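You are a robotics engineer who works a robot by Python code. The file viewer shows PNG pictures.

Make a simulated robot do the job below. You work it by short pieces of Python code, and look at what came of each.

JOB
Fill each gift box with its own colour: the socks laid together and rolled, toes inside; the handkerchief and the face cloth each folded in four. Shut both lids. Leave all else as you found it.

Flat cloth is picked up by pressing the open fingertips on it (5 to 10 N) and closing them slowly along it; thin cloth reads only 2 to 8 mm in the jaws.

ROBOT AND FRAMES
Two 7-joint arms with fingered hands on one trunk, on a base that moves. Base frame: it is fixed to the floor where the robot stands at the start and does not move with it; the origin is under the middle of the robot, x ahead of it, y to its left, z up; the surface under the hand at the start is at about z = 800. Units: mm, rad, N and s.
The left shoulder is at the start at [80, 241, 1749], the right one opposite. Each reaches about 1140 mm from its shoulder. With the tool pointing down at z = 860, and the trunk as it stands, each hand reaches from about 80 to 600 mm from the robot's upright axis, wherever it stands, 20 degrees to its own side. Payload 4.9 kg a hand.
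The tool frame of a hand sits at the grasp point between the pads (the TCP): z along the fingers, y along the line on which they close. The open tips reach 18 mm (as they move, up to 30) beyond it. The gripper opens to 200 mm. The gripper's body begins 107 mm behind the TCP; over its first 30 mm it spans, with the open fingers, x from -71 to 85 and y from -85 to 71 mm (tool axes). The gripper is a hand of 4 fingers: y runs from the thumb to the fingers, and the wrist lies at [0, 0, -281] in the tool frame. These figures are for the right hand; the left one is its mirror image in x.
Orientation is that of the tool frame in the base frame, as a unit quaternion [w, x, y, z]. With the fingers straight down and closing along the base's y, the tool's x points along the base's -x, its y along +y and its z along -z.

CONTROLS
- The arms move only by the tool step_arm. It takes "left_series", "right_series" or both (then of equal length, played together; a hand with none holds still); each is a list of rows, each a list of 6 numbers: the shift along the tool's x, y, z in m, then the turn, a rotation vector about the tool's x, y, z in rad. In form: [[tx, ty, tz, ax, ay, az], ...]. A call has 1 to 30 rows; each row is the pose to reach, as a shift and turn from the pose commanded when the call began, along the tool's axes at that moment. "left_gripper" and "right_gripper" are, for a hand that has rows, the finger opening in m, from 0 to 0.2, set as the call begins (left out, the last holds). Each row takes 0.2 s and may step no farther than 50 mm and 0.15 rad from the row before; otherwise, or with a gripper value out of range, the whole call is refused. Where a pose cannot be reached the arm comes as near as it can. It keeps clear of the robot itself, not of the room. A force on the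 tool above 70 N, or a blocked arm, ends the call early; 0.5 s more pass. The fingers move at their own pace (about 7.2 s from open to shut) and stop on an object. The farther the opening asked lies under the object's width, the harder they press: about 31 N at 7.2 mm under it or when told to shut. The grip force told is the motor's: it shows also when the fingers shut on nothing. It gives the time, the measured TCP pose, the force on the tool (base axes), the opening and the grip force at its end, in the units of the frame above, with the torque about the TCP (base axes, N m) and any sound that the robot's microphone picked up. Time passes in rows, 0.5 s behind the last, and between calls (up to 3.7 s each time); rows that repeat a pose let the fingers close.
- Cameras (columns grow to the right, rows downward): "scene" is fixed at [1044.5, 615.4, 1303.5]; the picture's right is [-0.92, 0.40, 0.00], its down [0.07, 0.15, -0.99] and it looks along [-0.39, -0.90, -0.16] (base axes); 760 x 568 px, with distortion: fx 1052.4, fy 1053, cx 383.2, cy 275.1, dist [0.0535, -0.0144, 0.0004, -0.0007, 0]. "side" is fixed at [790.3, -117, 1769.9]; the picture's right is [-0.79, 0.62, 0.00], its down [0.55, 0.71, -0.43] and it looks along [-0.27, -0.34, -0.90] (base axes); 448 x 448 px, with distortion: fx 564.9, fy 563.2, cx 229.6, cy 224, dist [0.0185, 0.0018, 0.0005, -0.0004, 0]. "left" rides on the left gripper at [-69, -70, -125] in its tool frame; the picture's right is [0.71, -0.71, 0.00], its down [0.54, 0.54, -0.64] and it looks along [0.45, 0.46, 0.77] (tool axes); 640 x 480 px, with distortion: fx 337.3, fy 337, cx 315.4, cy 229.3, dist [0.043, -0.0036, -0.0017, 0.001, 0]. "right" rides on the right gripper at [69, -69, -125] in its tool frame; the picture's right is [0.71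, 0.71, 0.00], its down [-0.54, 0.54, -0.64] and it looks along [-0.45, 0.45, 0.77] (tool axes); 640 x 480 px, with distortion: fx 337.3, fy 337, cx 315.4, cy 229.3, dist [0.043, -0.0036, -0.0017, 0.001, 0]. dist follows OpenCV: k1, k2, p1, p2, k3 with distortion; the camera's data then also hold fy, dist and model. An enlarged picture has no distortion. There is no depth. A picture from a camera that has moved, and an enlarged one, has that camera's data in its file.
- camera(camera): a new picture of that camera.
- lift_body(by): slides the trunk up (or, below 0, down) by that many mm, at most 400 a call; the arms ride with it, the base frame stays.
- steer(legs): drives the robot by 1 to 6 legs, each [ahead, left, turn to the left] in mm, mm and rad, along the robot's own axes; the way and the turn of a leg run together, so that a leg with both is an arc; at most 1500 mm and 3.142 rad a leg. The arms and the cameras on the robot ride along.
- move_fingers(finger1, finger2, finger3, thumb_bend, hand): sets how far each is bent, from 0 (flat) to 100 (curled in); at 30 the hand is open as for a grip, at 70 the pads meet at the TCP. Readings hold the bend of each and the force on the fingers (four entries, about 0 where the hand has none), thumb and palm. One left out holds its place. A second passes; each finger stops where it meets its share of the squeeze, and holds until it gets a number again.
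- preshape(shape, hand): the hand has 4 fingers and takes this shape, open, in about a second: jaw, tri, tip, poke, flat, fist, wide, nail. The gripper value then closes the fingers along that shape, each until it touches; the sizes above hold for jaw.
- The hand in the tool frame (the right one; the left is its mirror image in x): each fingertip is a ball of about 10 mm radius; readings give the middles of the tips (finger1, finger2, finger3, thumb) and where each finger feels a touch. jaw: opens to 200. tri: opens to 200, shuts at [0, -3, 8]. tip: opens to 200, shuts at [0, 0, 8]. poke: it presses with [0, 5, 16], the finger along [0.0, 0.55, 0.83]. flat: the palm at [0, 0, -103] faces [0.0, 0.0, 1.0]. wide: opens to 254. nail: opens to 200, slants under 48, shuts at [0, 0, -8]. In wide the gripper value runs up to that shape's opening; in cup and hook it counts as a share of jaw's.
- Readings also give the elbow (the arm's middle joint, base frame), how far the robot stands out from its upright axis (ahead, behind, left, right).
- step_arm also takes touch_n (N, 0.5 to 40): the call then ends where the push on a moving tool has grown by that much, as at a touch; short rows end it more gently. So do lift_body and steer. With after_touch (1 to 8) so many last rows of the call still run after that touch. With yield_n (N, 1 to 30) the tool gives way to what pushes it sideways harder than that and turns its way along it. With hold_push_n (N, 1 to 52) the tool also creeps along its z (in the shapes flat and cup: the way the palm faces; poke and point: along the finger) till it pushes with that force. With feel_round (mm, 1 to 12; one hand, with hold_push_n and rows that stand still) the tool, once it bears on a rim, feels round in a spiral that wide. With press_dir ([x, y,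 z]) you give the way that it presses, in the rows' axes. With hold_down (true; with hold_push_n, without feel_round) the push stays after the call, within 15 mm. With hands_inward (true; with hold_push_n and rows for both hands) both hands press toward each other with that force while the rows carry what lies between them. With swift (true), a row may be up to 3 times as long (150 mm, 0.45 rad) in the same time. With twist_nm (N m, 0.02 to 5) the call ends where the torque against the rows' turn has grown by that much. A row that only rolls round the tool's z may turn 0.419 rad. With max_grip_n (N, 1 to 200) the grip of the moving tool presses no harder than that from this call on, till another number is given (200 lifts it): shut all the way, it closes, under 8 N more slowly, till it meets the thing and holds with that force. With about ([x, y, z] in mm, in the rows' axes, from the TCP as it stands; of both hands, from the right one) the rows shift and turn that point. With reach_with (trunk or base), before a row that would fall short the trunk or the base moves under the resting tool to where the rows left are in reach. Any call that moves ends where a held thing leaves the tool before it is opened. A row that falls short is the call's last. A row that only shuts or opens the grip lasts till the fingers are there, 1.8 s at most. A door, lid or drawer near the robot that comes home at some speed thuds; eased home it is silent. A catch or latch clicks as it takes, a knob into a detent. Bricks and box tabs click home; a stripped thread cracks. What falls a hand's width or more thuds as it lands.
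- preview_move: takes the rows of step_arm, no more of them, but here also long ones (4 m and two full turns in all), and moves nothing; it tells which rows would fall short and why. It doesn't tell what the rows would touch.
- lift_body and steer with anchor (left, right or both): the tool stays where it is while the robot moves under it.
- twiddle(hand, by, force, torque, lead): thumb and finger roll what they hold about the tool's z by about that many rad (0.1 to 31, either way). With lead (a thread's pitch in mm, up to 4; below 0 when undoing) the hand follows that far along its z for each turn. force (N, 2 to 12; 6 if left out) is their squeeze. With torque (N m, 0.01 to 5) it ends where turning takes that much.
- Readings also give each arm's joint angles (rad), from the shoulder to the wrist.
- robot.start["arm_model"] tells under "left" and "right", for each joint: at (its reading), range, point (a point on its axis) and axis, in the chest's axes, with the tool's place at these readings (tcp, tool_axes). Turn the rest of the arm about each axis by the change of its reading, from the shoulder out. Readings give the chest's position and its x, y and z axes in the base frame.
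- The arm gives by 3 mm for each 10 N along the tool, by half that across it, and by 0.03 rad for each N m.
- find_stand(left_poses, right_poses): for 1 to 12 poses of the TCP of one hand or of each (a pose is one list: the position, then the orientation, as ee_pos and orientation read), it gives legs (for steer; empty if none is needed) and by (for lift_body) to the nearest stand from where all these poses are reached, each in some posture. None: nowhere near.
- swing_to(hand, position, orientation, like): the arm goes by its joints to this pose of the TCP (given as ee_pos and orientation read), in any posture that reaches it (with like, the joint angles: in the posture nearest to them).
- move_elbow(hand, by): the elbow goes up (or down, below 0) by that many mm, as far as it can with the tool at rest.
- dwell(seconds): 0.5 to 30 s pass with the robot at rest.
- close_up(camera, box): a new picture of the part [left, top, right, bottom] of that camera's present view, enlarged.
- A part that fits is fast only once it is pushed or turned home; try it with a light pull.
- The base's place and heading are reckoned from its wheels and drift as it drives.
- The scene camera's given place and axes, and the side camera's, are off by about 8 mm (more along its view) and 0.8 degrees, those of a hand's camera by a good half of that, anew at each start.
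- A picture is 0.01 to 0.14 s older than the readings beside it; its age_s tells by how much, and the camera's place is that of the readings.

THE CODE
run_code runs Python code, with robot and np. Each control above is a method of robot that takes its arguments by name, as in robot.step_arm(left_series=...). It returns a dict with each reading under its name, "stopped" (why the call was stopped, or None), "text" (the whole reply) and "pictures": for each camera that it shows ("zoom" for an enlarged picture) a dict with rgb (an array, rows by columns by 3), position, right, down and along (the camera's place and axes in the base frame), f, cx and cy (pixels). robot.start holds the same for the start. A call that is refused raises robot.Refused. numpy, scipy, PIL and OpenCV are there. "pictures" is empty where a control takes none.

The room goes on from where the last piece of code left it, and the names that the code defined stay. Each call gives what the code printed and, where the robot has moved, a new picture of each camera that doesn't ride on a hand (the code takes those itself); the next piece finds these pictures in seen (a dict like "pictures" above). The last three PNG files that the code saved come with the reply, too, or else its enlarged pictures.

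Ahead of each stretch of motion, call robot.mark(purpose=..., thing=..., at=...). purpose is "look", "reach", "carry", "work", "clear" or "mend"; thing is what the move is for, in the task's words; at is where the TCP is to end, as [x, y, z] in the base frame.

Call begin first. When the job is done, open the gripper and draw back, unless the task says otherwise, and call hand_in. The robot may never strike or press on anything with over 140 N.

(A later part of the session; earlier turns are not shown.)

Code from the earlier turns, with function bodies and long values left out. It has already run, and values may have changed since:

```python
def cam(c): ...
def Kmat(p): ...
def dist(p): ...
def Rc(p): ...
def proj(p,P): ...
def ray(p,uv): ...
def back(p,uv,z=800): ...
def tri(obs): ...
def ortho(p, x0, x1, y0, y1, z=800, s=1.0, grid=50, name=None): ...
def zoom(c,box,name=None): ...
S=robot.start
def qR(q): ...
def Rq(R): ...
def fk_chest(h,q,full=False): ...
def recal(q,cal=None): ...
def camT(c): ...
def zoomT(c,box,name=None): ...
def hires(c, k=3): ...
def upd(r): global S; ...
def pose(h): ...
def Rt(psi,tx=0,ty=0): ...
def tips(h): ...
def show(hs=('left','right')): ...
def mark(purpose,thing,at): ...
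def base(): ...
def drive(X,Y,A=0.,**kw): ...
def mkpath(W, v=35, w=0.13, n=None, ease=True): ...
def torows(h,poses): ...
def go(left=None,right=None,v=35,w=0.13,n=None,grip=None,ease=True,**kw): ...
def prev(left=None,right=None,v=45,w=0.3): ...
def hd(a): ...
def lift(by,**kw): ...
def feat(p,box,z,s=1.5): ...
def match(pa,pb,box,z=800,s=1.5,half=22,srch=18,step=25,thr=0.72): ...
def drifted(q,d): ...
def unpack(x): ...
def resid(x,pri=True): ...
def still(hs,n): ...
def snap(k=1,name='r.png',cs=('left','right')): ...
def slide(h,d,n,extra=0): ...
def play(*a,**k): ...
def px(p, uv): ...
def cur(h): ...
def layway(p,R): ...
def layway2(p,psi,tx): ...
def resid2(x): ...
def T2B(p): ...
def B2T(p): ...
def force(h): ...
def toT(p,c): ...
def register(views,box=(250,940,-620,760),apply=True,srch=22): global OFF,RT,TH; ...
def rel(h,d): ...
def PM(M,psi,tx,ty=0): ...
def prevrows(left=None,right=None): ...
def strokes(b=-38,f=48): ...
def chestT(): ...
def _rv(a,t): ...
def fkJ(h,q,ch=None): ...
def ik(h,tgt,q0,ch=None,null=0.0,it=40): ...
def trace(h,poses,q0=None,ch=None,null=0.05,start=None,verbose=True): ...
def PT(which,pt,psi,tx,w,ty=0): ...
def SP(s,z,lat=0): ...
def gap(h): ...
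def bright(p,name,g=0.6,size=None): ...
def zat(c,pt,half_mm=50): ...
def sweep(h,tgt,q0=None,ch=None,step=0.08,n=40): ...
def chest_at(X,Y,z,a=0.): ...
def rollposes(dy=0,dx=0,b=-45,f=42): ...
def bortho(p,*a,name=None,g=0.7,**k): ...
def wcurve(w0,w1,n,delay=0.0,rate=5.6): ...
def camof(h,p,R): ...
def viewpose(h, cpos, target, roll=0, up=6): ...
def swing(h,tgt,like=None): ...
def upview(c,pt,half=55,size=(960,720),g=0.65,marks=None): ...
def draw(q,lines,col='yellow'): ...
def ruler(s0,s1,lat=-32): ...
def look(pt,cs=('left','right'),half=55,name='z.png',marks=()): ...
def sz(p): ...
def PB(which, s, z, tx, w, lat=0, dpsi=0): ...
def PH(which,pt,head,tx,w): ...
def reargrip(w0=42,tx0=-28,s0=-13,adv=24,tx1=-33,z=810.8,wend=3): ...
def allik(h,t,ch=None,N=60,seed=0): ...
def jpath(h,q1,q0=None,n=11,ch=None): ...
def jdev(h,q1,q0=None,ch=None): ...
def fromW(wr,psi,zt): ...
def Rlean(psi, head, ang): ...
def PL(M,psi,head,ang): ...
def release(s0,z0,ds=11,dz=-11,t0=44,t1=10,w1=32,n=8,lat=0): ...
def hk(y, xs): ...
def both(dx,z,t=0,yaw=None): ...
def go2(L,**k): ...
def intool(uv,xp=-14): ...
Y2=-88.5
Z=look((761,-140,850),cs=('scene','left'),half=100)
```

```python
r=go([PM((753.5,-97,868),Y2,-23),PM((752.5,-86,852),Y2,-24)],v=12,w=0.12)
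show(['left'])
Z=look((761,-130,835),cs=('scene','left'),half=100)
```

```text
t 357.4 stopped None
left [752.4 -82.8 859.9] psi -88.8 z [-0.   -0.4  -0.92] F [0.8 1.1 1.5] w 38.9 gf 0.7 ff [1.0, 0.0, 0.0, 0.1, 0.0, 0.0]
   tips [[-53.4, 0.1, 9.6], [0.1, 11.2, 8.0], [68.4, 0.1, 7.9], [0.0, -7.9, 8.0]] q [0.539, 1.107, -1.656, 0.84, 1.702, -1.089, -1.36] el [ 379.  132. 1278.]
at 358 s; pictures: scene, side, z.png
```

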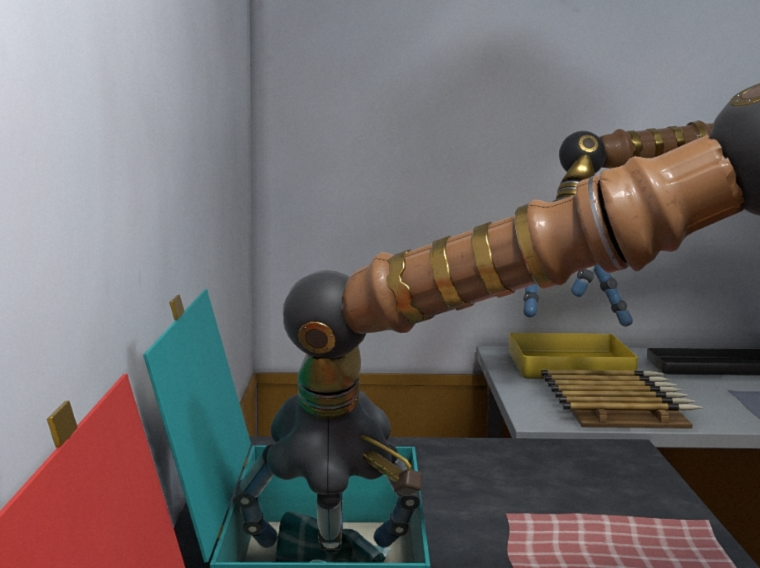

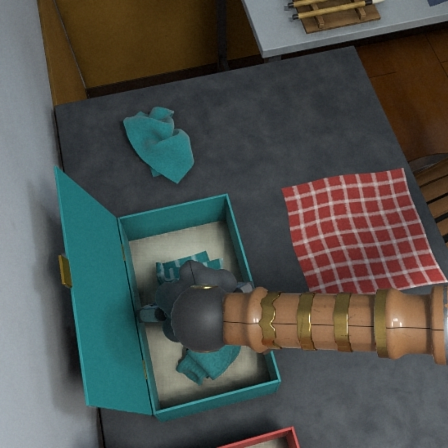

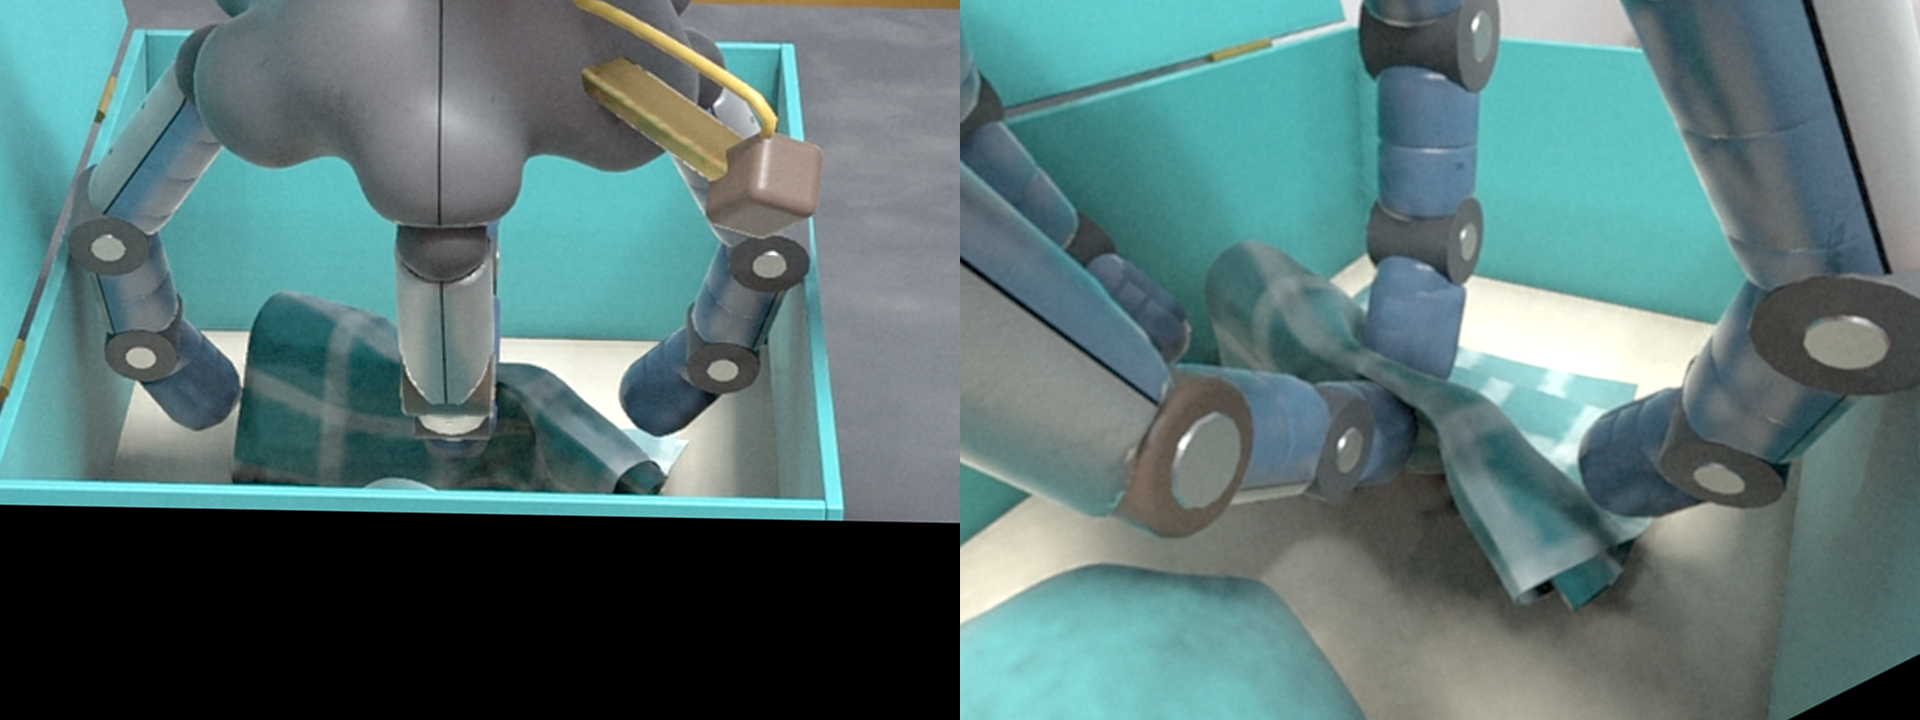

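```python
mark('clear','teal handkerchief: let go in the box',(755,-50,960))
r=upd(robot.move_fingers(finger2=62,thumb_bend=57,hand='left'))
print(S['left_bend'])
Z=look((761,-130,835),cs=('scene','left'),half=100,name='z0.png')
r=go([PM((754,-68,868),Y2,-16),PM((754,-52,900),Y2,-8),PM((735,-70,975),Y2,-5)],v=20,max_grip_n=30)
show(['left'])
Z=look((761,-115,815),cs=('scene','left'),half=110)
```

```text
[53.0, 65.0, 47.0, 64.0]
t 362.4 stopped None
left [735.  -69.3 983.8] psi -88.7 z [-0.   -0.09 -1.  ] F [-0.1  1.3 -0.3] w 54.0 gf 0.1 ff [0.0, 0.1, 0.0, 0.0, 0.0, 0.0]
   tips [[-52.6, 0.5, 7.7], [0.3, 30.2, 8.0], [67.2, -0.1, 7.1], [0.0, -45.2, 8.3]] q [0.597, 1.388, -1.824, 1.255, 1.541, -1.218, -0.883] el [ 400.  175. 1390.]
at 362 s; pictures: scene, side, z0.png, z.png
```

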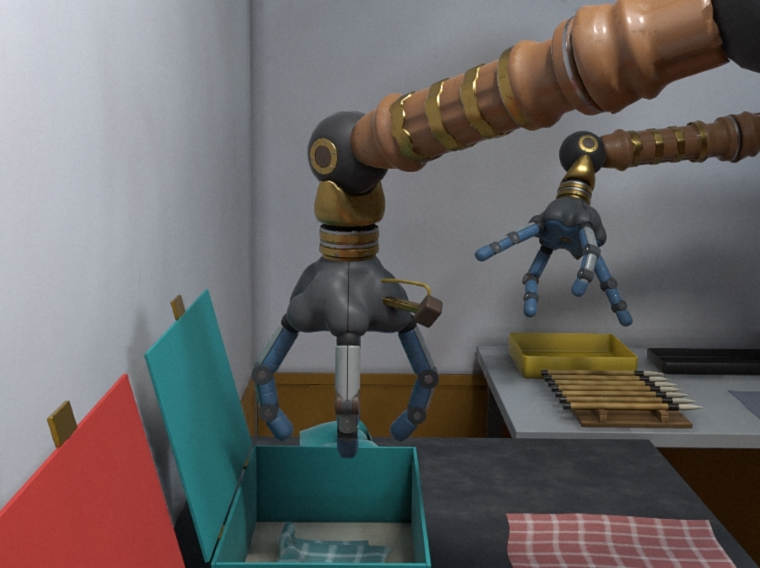

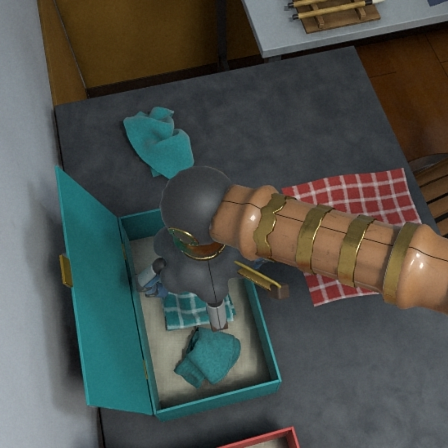

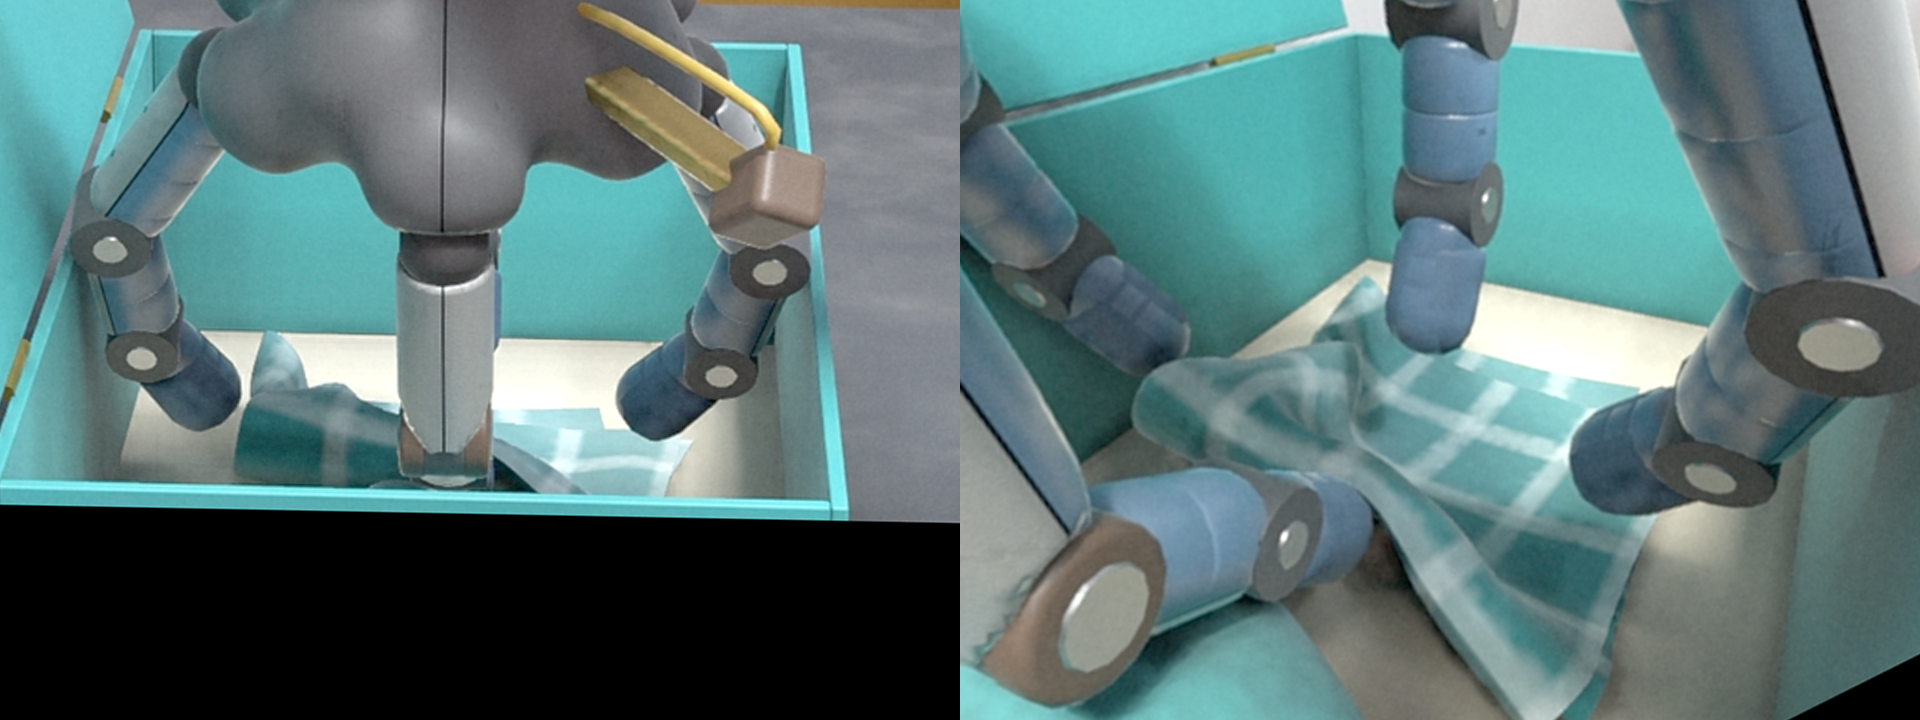

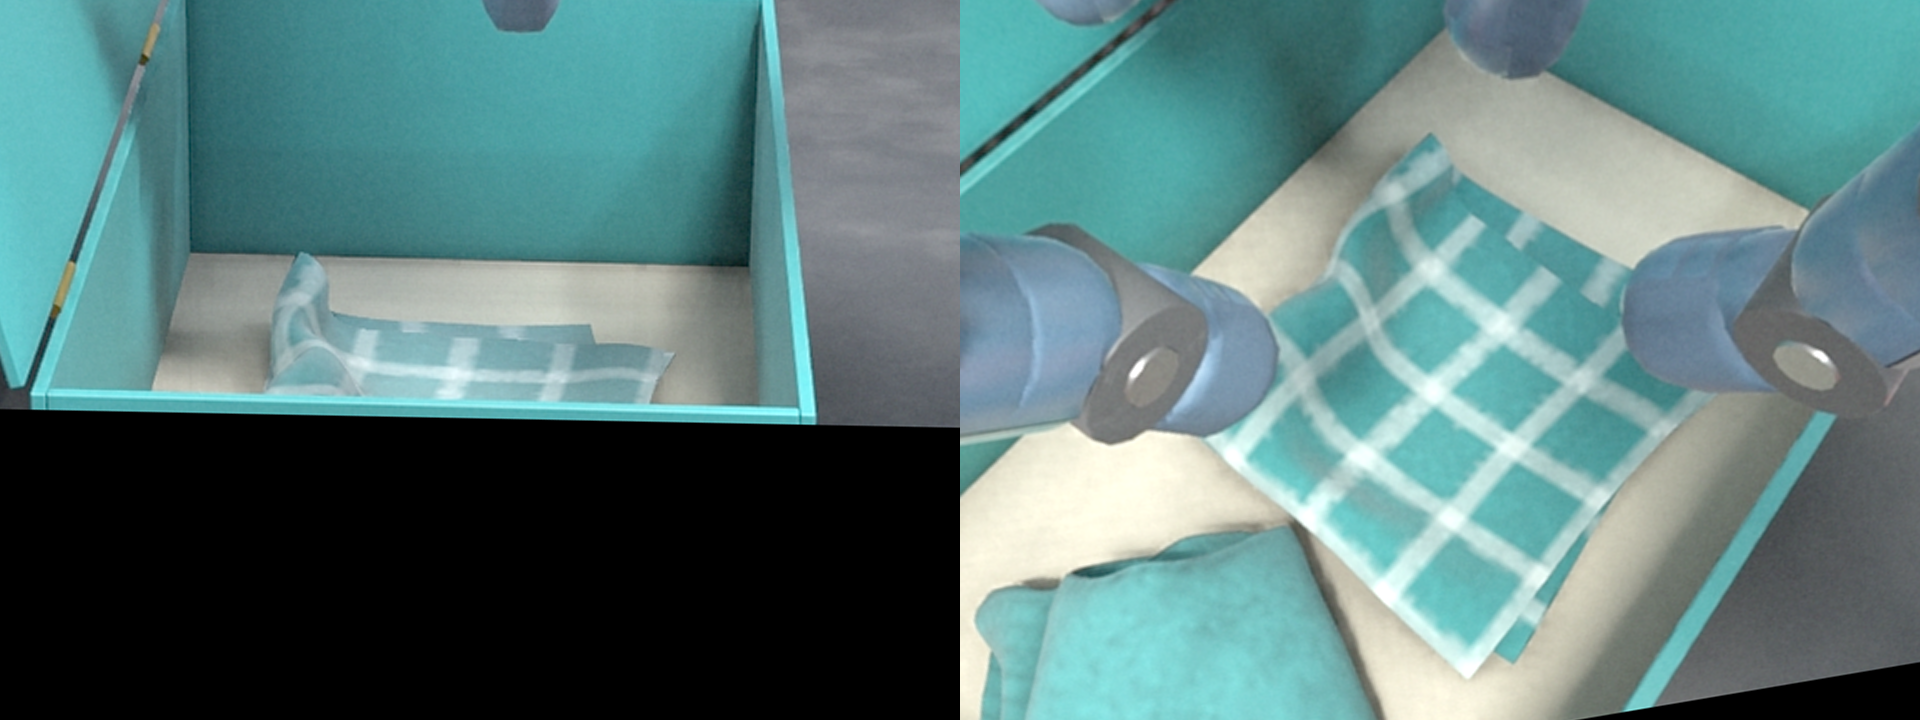

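```python
Z=look((755,-445,815),cs=('side','right'),half=100)
Z1=look((755,-445,815),cs=('scene','left'),half=100,name='z0.png')
```

```text
at 362 s; pictures: z.png, z0.png
```

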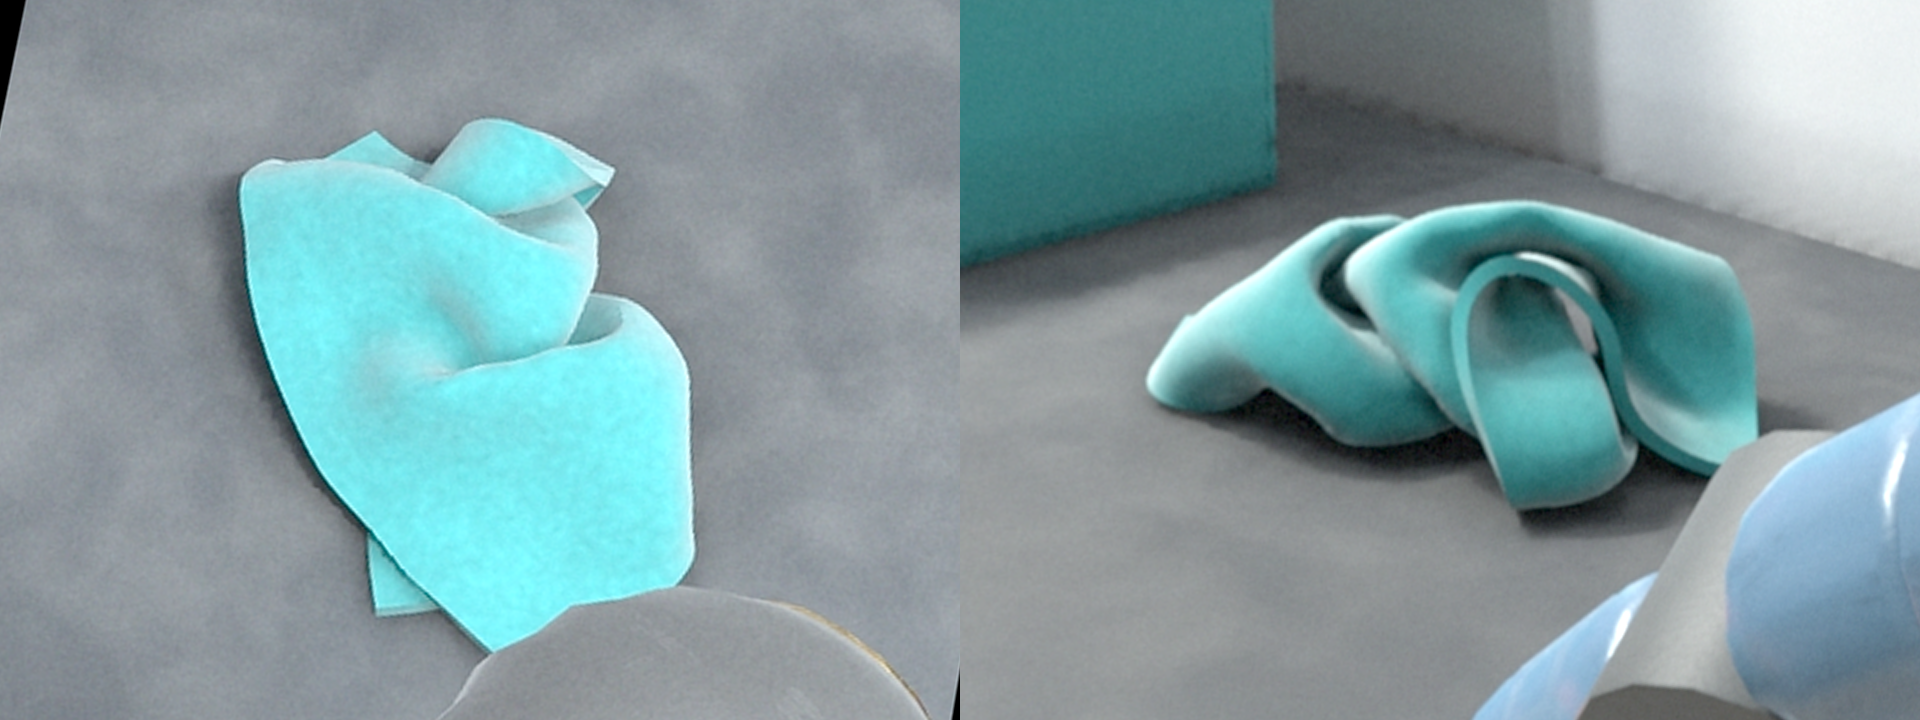

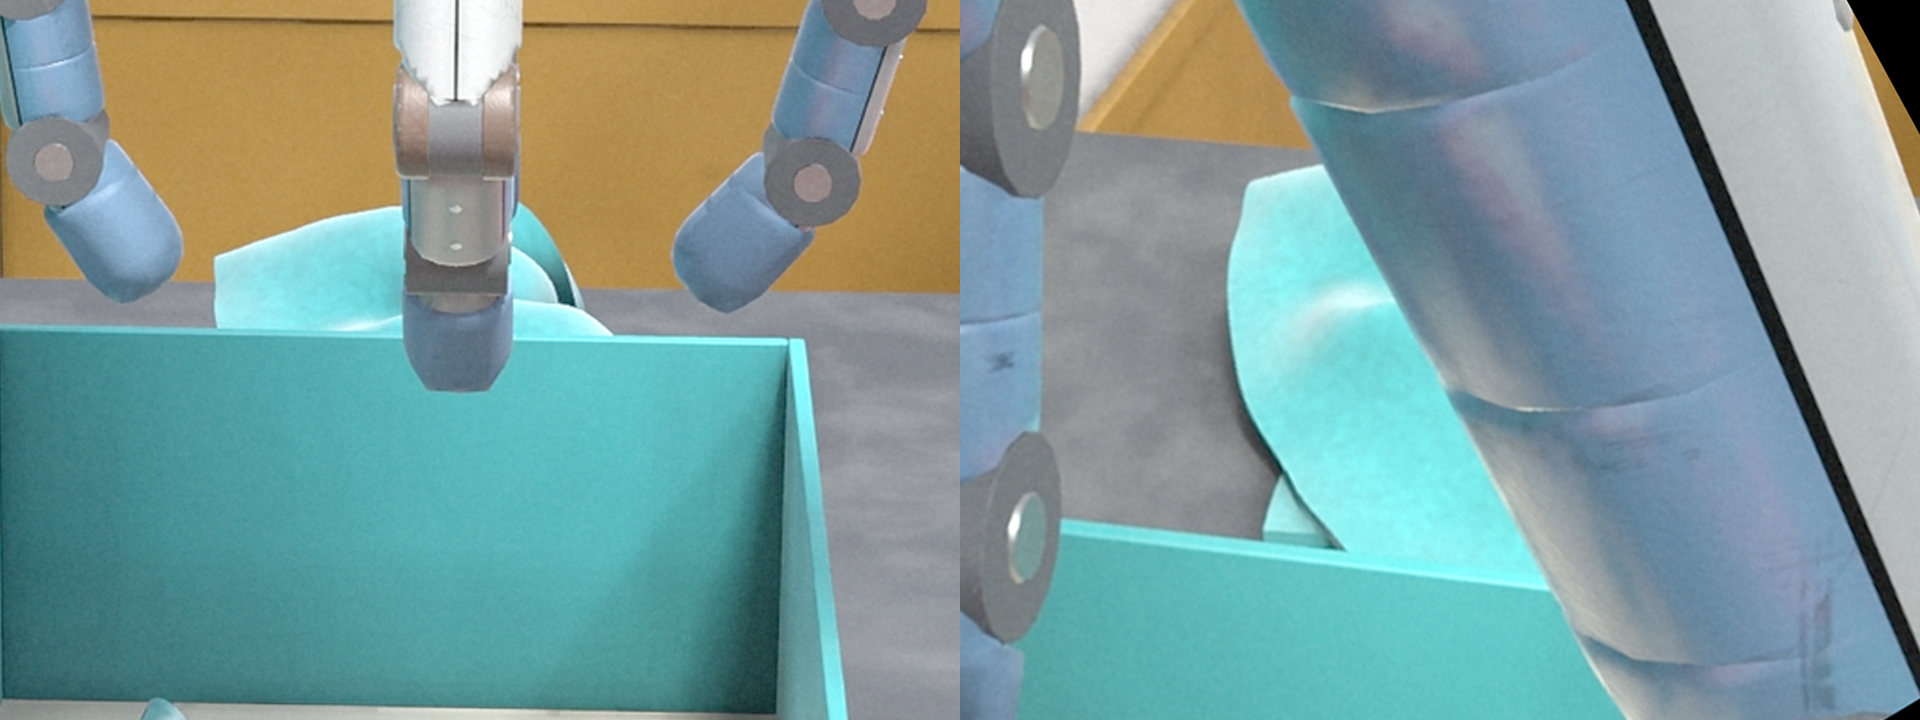

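```python
vpL=viewpose('left',np.array([330,10,1060.]),(560,-470,880));print(vpL[0].round())
WL=[PL((560,-80,1010),-80,120,15),vpL]
WRr=[PL((600,-560,975),95,-130,15),PT('rear',(737,-422,895),87,8,46)]
r=prev(WL,WRr)
if 'every row' in r['text']:
    mark('reach','teal face cloth: its top corner',WRr[-1][0])
    r=go(WL,WRr,v=35,w=0.14,grip={'right':46})
    r=play(still(['left'],1),grip={'left':120}) if False else r
show(['left','right'])
Z=look((745,-400,815),cs=('right','side'),half=80)
```

```text
[ 397. -128. 1020.]
every row is in reach
left fingertips at the last pose, as now bent (base frame): [[277.0, -250.0, 992.0], [294.0, -296.0, 1028.0], [363.0, -314.0, 1043.0], [345.0, -252.0, 995.0]]
right fingertips at the last pose, as now bent (base frame): [[394.0, -582.0, 910.0], [554.0, -590.0, 880.0], [655.0, -714.0, 911.0], [492.0, -712.0, 898.0]]
t 366.7 stopped None
left [ 397.6 -126.7 1021. ] psi -102.4 z [ 0.26 -0.55 -0.79] F [-2.1 -1.   2.1] w 54.0 gf 0.1 ff [0.1, 0.0, 0.1, 0.1, 0.0, 0.0]
   tips [[-52.6, 0.5, 7.7], [0.3, 30.2, 8.0], [67.2, -0.1, 7.1], [0.0, -45.2, 8.3]] q [1.384, 1.339, -2.187, 2.405, 0.918, -0.709, -0.733] el [ 127.  376. 1356.]
right [ 739.7 -388.5  897.1] psi 86.8 z [-0.01 -0.14 -0.99] F [ 3.3 -0.6 -1. ] w 45.7 gf 0.0 ff [0.1, 0.0, 0.0, 0.0, 0.0, 0.0]
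   tips [[143.9, -0.6, -10.8], [0.0, 33.0, 8.1], [-144.9, -0.3, -11.9], [-0.2, -31.6, 8.0]] q [0.29, 1.169, -1.651, 0.991, 1.171, -1.393, -0.723] el [ 427. -597. 1304.]
at 367 s; pictures: scene, side, z.png
```

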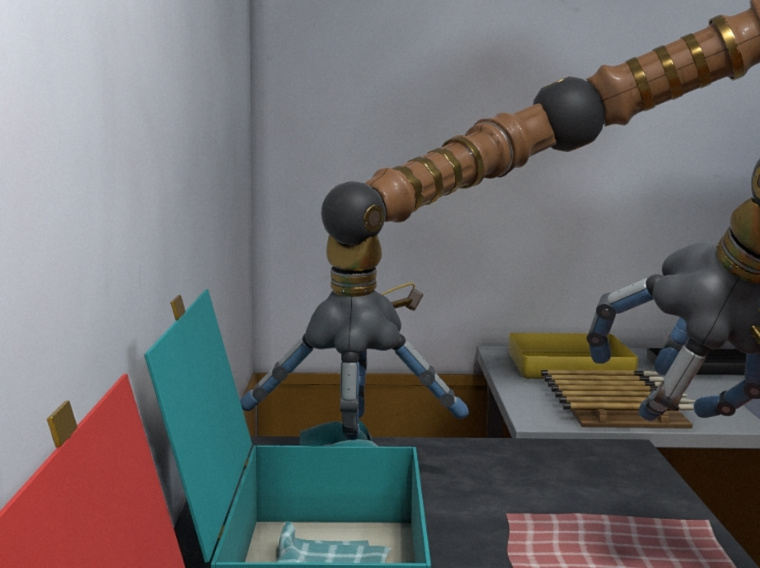

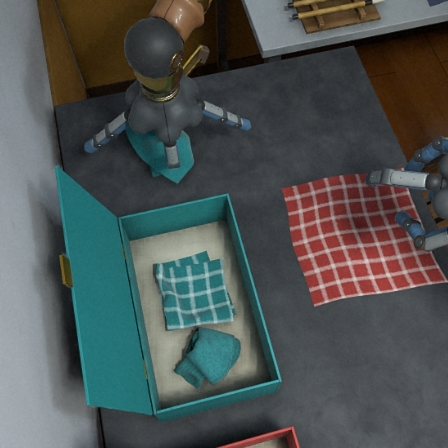

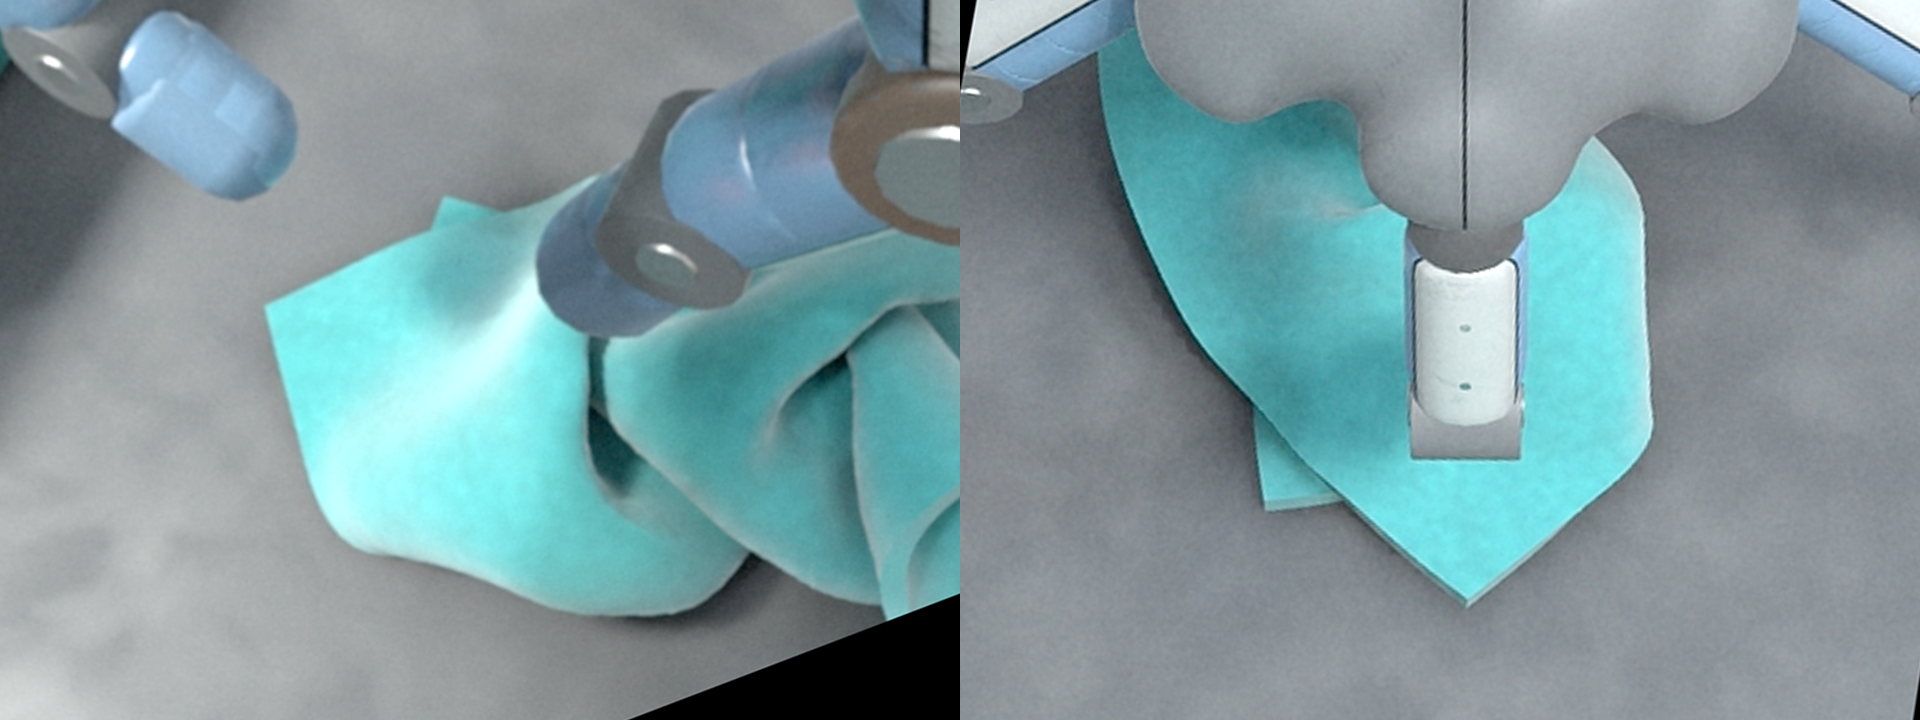

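```python
R_,Sd=Z['right'],Z['side']
print('A',tri([(R_,(266,307)),(Sd,(507,597))]))
print('E',tri([(R_,(444,198)),(Sd,(304,500))]))
print('fold',tri([(R_,(335,525)),(Sd,(685,440))]))
print('edge cross',tri([(R_,(432,232)),(Sd,(380,493))]))
Z2=look((745,-420,815),cs=('left',),half=100,name='z0.png')
```

```text
A (array([ 741.8, -345.7,  803.5]), array([0.3, 0.3]))
E (array([ 785.6, -372.8,  803.2]), array([0.5, 0.5]))
fold (array([ 700.4, -384. ,  804.1]), array([0.3, 0.3]))
edge cross (array([ 771.2, -373.7,  806.6]), array([3.4, 3.4]))
at 367 s; pictures: z0.png
```

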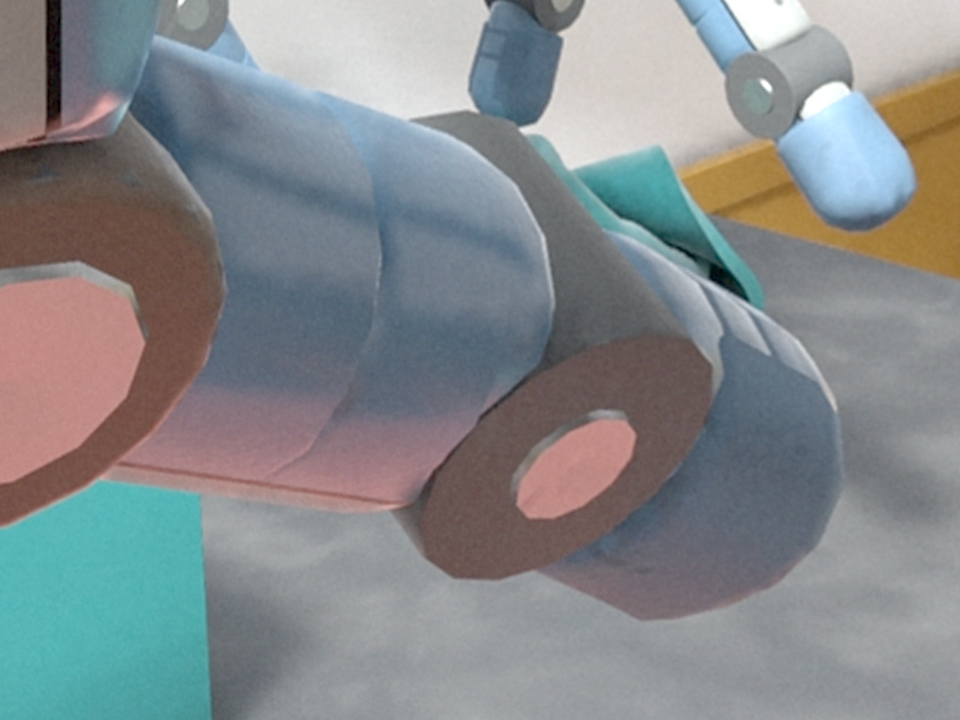

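```python
def edgepinch(f0,ps,w0=44,t0=10,t1=15,z=811.2,wend=3,which='front',extra=3,frac=1.0):
    # the tip 'which' starts at f0 and slides toward the other tip, which stays
    n=int(np.ceil((w0-wend)/5.6));ws=[max(wend,w0-2-5.6*i) for i in range(n)]+[wend]*extra;sg=-1 if which=='front' else 1
    return [PT(which,np.r_[f0[:2],z]+sg*hd(ps)*(w0-w_)*frac,ps,t0+(t1-t0)*(w0-w_)/(w0-wend),w_) for w_ in ws]
f0=np.array([742.,-357]);ps=96
W=[PT('front',(*f0,835),ps,10,44),PT('front',(*f0,811.2),ps,10,44)]
mark('reach','teal face cloth: pinch the corner',W[-1][0])
r=prev(None,W+edgepinch(f0,ps)[-1:])
r=go(None,W,v=20,grip={'right':44},max_grip_n=14)
print(force('right'),tips('right')[[1,3]].round(1))
r=play({'right':edgepinch(f0,ps)},grip={'right':0},hold_push_n=7)
print(force('right'),gap('right'))
c=tips('right')[[1,3]].mean(0)
r=go(None,[PM(c+[0,0,20],ps,12),PM(c+[-8,-5,62],ps,5)],v=18)
show(['right']);print(gap('right'))
Z=look(c+[0,-20,30],cs=('right','scene'),half=100)
```

```text
every row is in reach
right fingertips at the last pose, as now bent (base frame): [[387.0, -623.0, 833.0], [532.0, -641.0, 806.0], [662.0, -710.0, 835.0], [513.0, -701.0, 823.0]]
[2.11278174 0.16171989 6.1       ] [[ 743.5 -357.7  814.4]
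 [ 749.6 -418.7  824.9]]
[1.87077735 2.45768023 6.1       ] 22.7
t 372.7 stopped None
right [ 739.9 -411.6  887.9] psi 95.9 z [ 0.01 -0.09 -1.  ] F [ 1.7  0.6 -0.5] w 2.9 gf 13.6 ff [0.0, 0.0, 0.1, 0.1, 0.1, 0.1]
   tips [[114.5, 0.2, 6.0], [-0.2, 13.7, 9.2], [-123.9, -0.2, 4.3], [-0.2, -9.6, 7.2]] q [0.367, 1.131, -1.62, 1.042, 1.127, -1.367, -0.916] el [ 414. -626. 1289.]
23.4
at 373 s; pictures: scene, side, z.png
```

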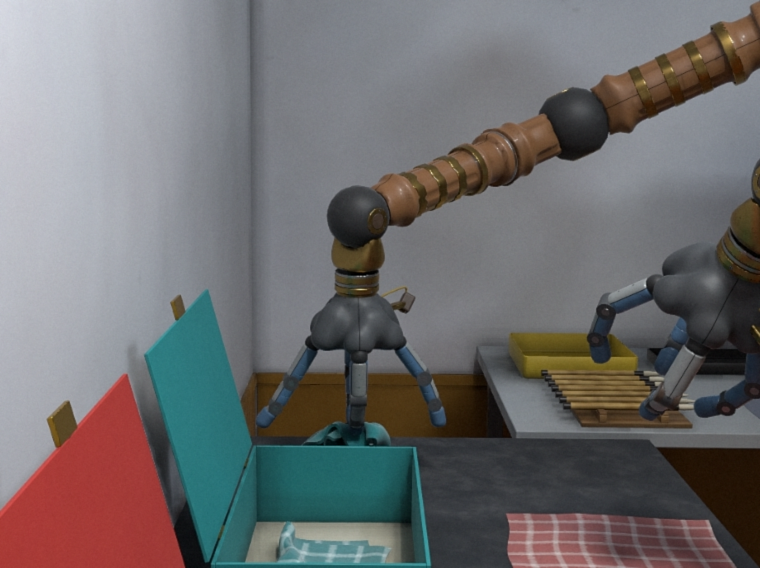

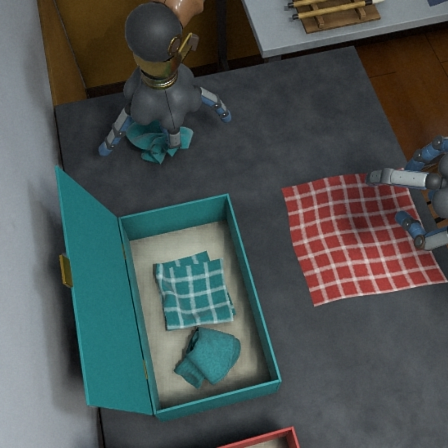

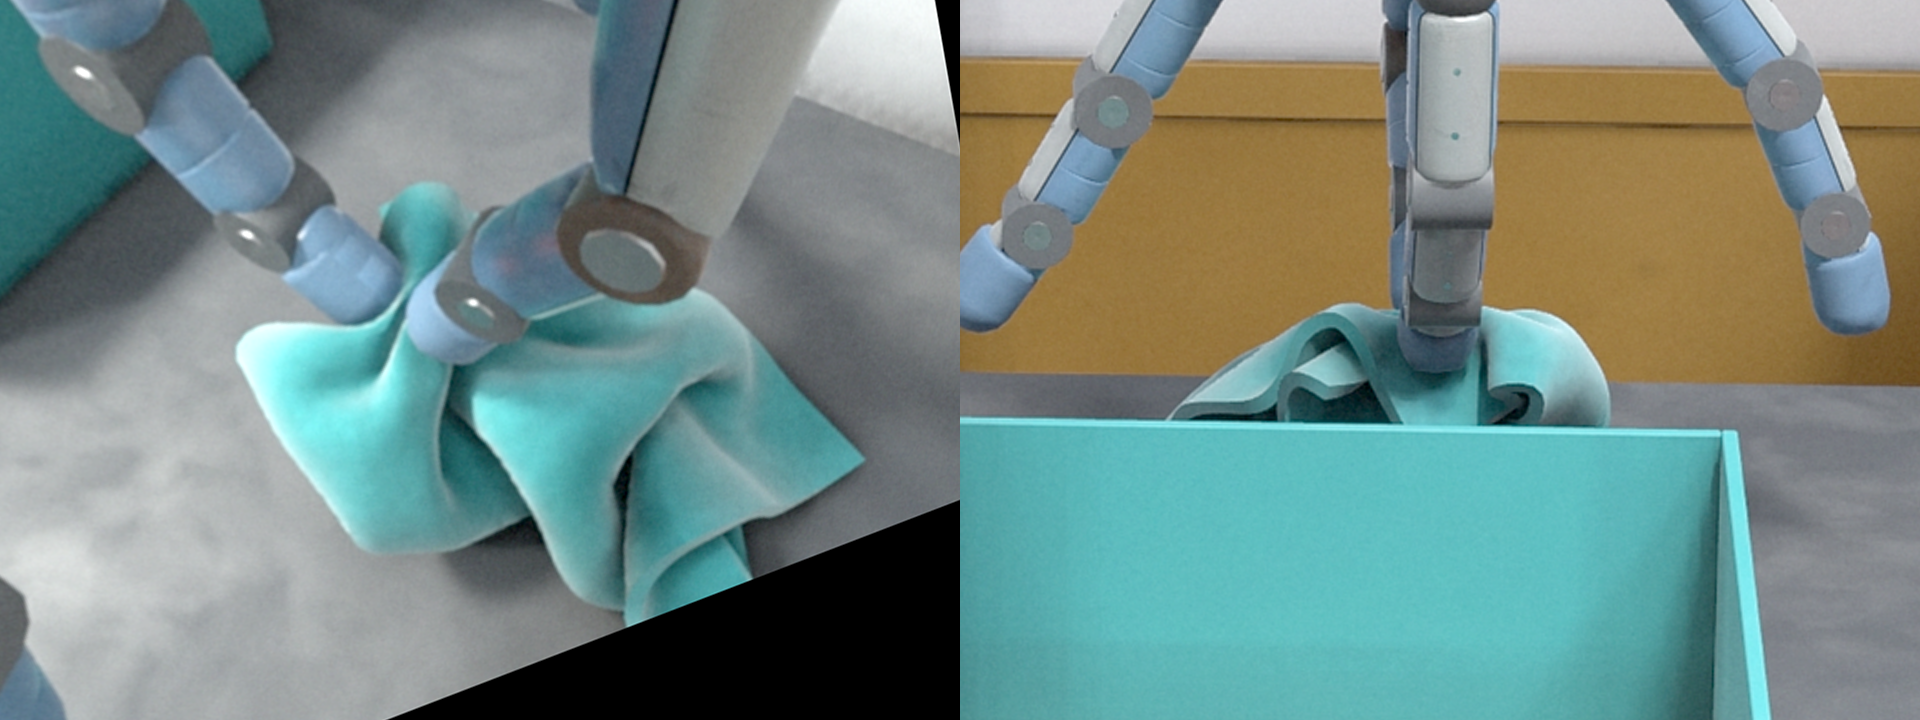

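```python
W=[PM((730,-435,980),105,0),PM((715,-460,1080),120,0),PM((700,-470,1140),135,0)]
r=prev(None,W)
mark('work','teal face cloth: lift it open',W[-1][0])
r=go(None,W,v=28)
show(['right']);print(gap('right'))
Z=look((700,-470,990),cs=('scene','left'),half=190)
Z2=look((700,-470,990),cs=('right','side'),half=150,name='z0.png')
```

```text
every row is in reach
right fingertips at the last pose, as now bent (base frame): [[346.0, -749.0, 1142.0], [449.0, -695.0, 1139.0], [569.0, -663.0, 1144.0], [457.0, -717.0, 1141.0]]
t 375.9 stopped None
right [ 699.3 -469.7 1148.1] psi 134.9 z [-0. -0. -1.] F [ 1.7 -0.1 -0.3] w 2.9 gf 14.3 ff [0.0, 0.0, 0.1, 0.0, 0.0, 0.1]
   tips [[114.5, 0.2, 6.0], [-2.5, 11.9, 9.3], [-123.9, -0.2, 4.3], [-0.2, -9.6, 7.2]] q [0.665, 1.41, -1.503, 1.539, 1.403, -1.632, -1.484] el [ 396. -760. 1413.]
21.7
at 377 s; pictures: scene, side, z.png, z0.png
```

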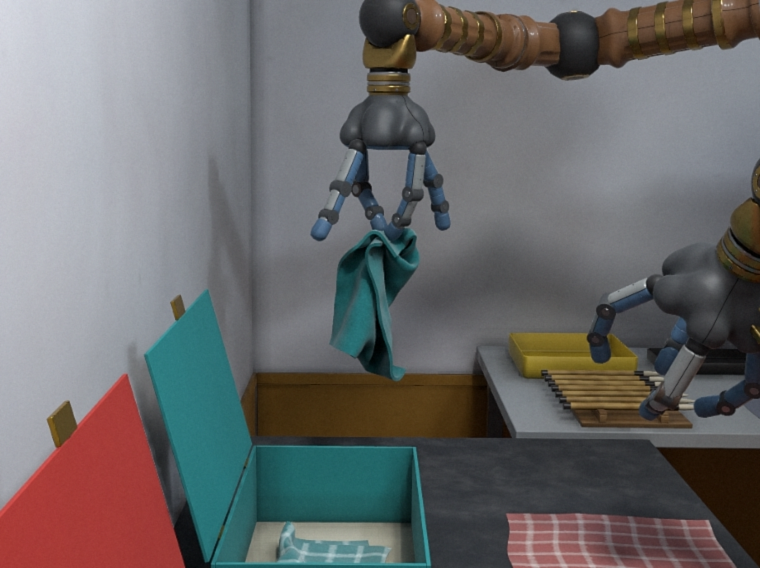

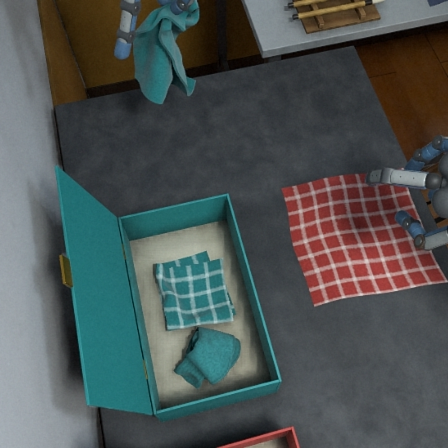

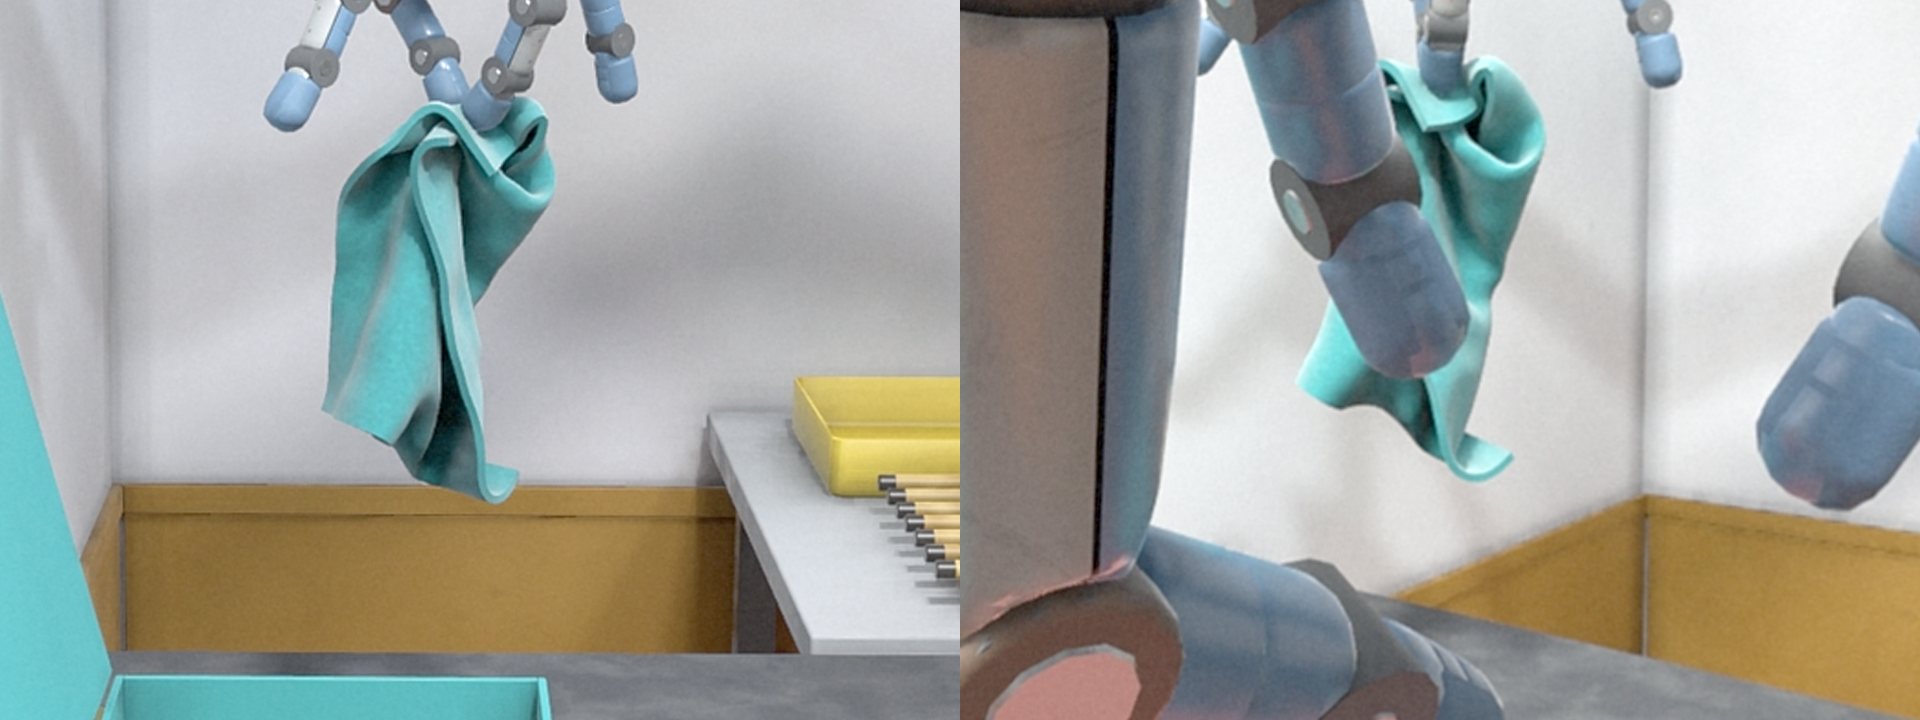

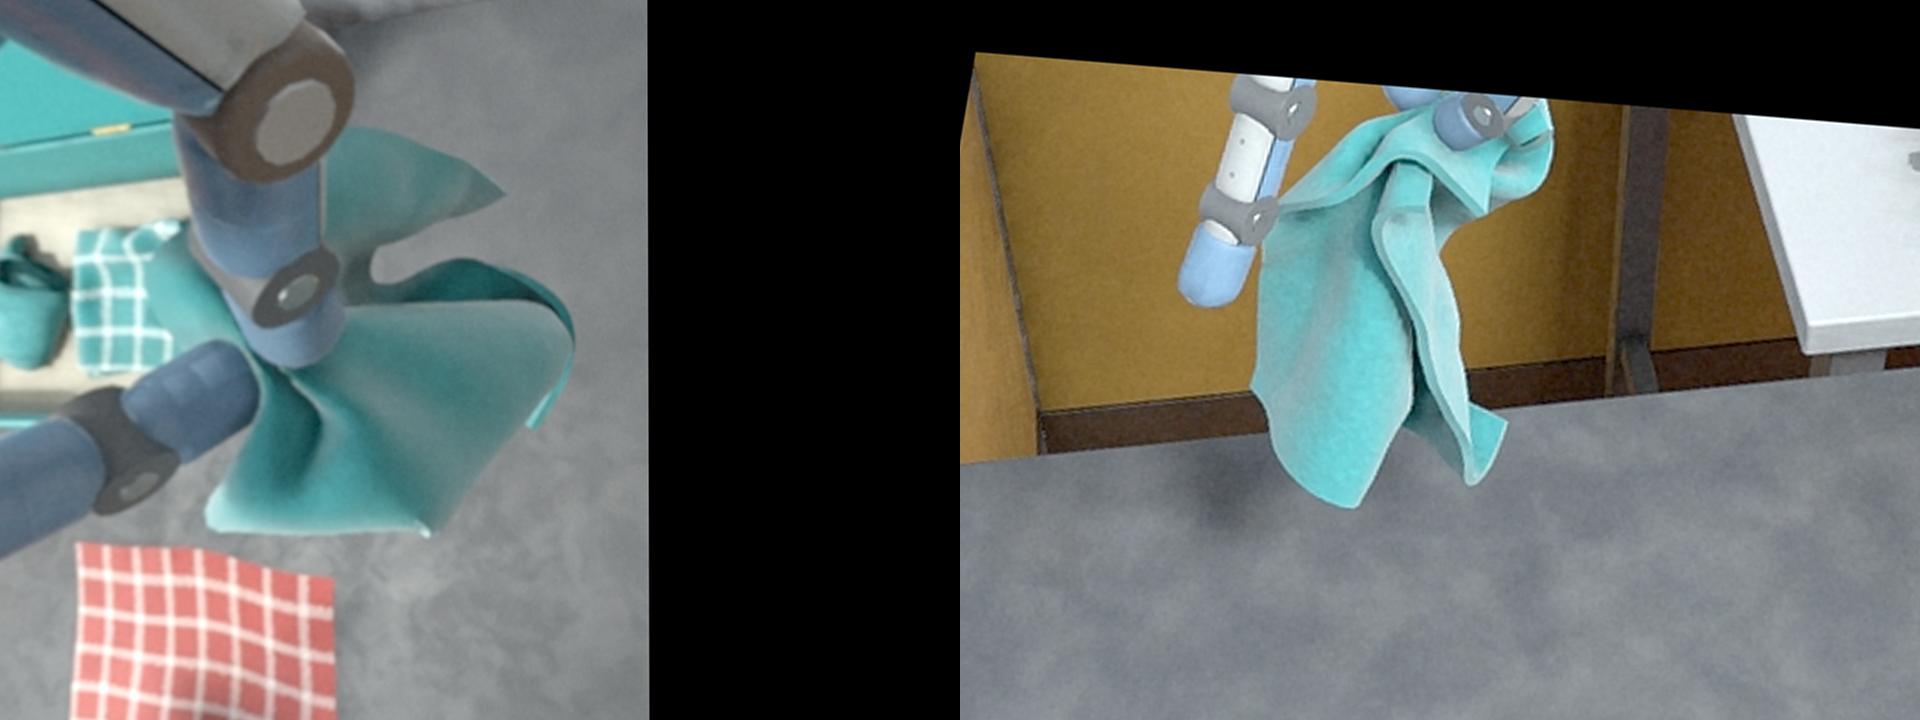

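```python
Sc,Sd,Lf=Z['scene'],Z2['side'],Z['left']
print('B',tri([(Sc,(323,410)),(Sd,(291,385)),(Lf,(336,383))]))
print('C',tri([(Sc,(517,468)),(Sd,(546,422)),(Lf,(553,457))]))
print('Ccurl',tri([(Sc,(497,502)),(Sd,(512,485)),(Lf,(512,481))]))
Za=look((705,-465,1115),cs=('scene','side'),half=60)
Zb=look((720,-480,965),cs=('scene','side'),half=80,name='z0.png')
```

```text
B (array([ 784.7, -463.8,  972.3]), array([ 7.9, 13.3, 10.6]))
C (array([ 672.6, -488.3,  931.2]), array([8.7, 5.3, 9.2]))
Ccurl (array([ 686.3, -467.3,  918.3]), array([ 6.8,  6. , 11.6]))
at 379 s; pictures: z.png, z0.png
```

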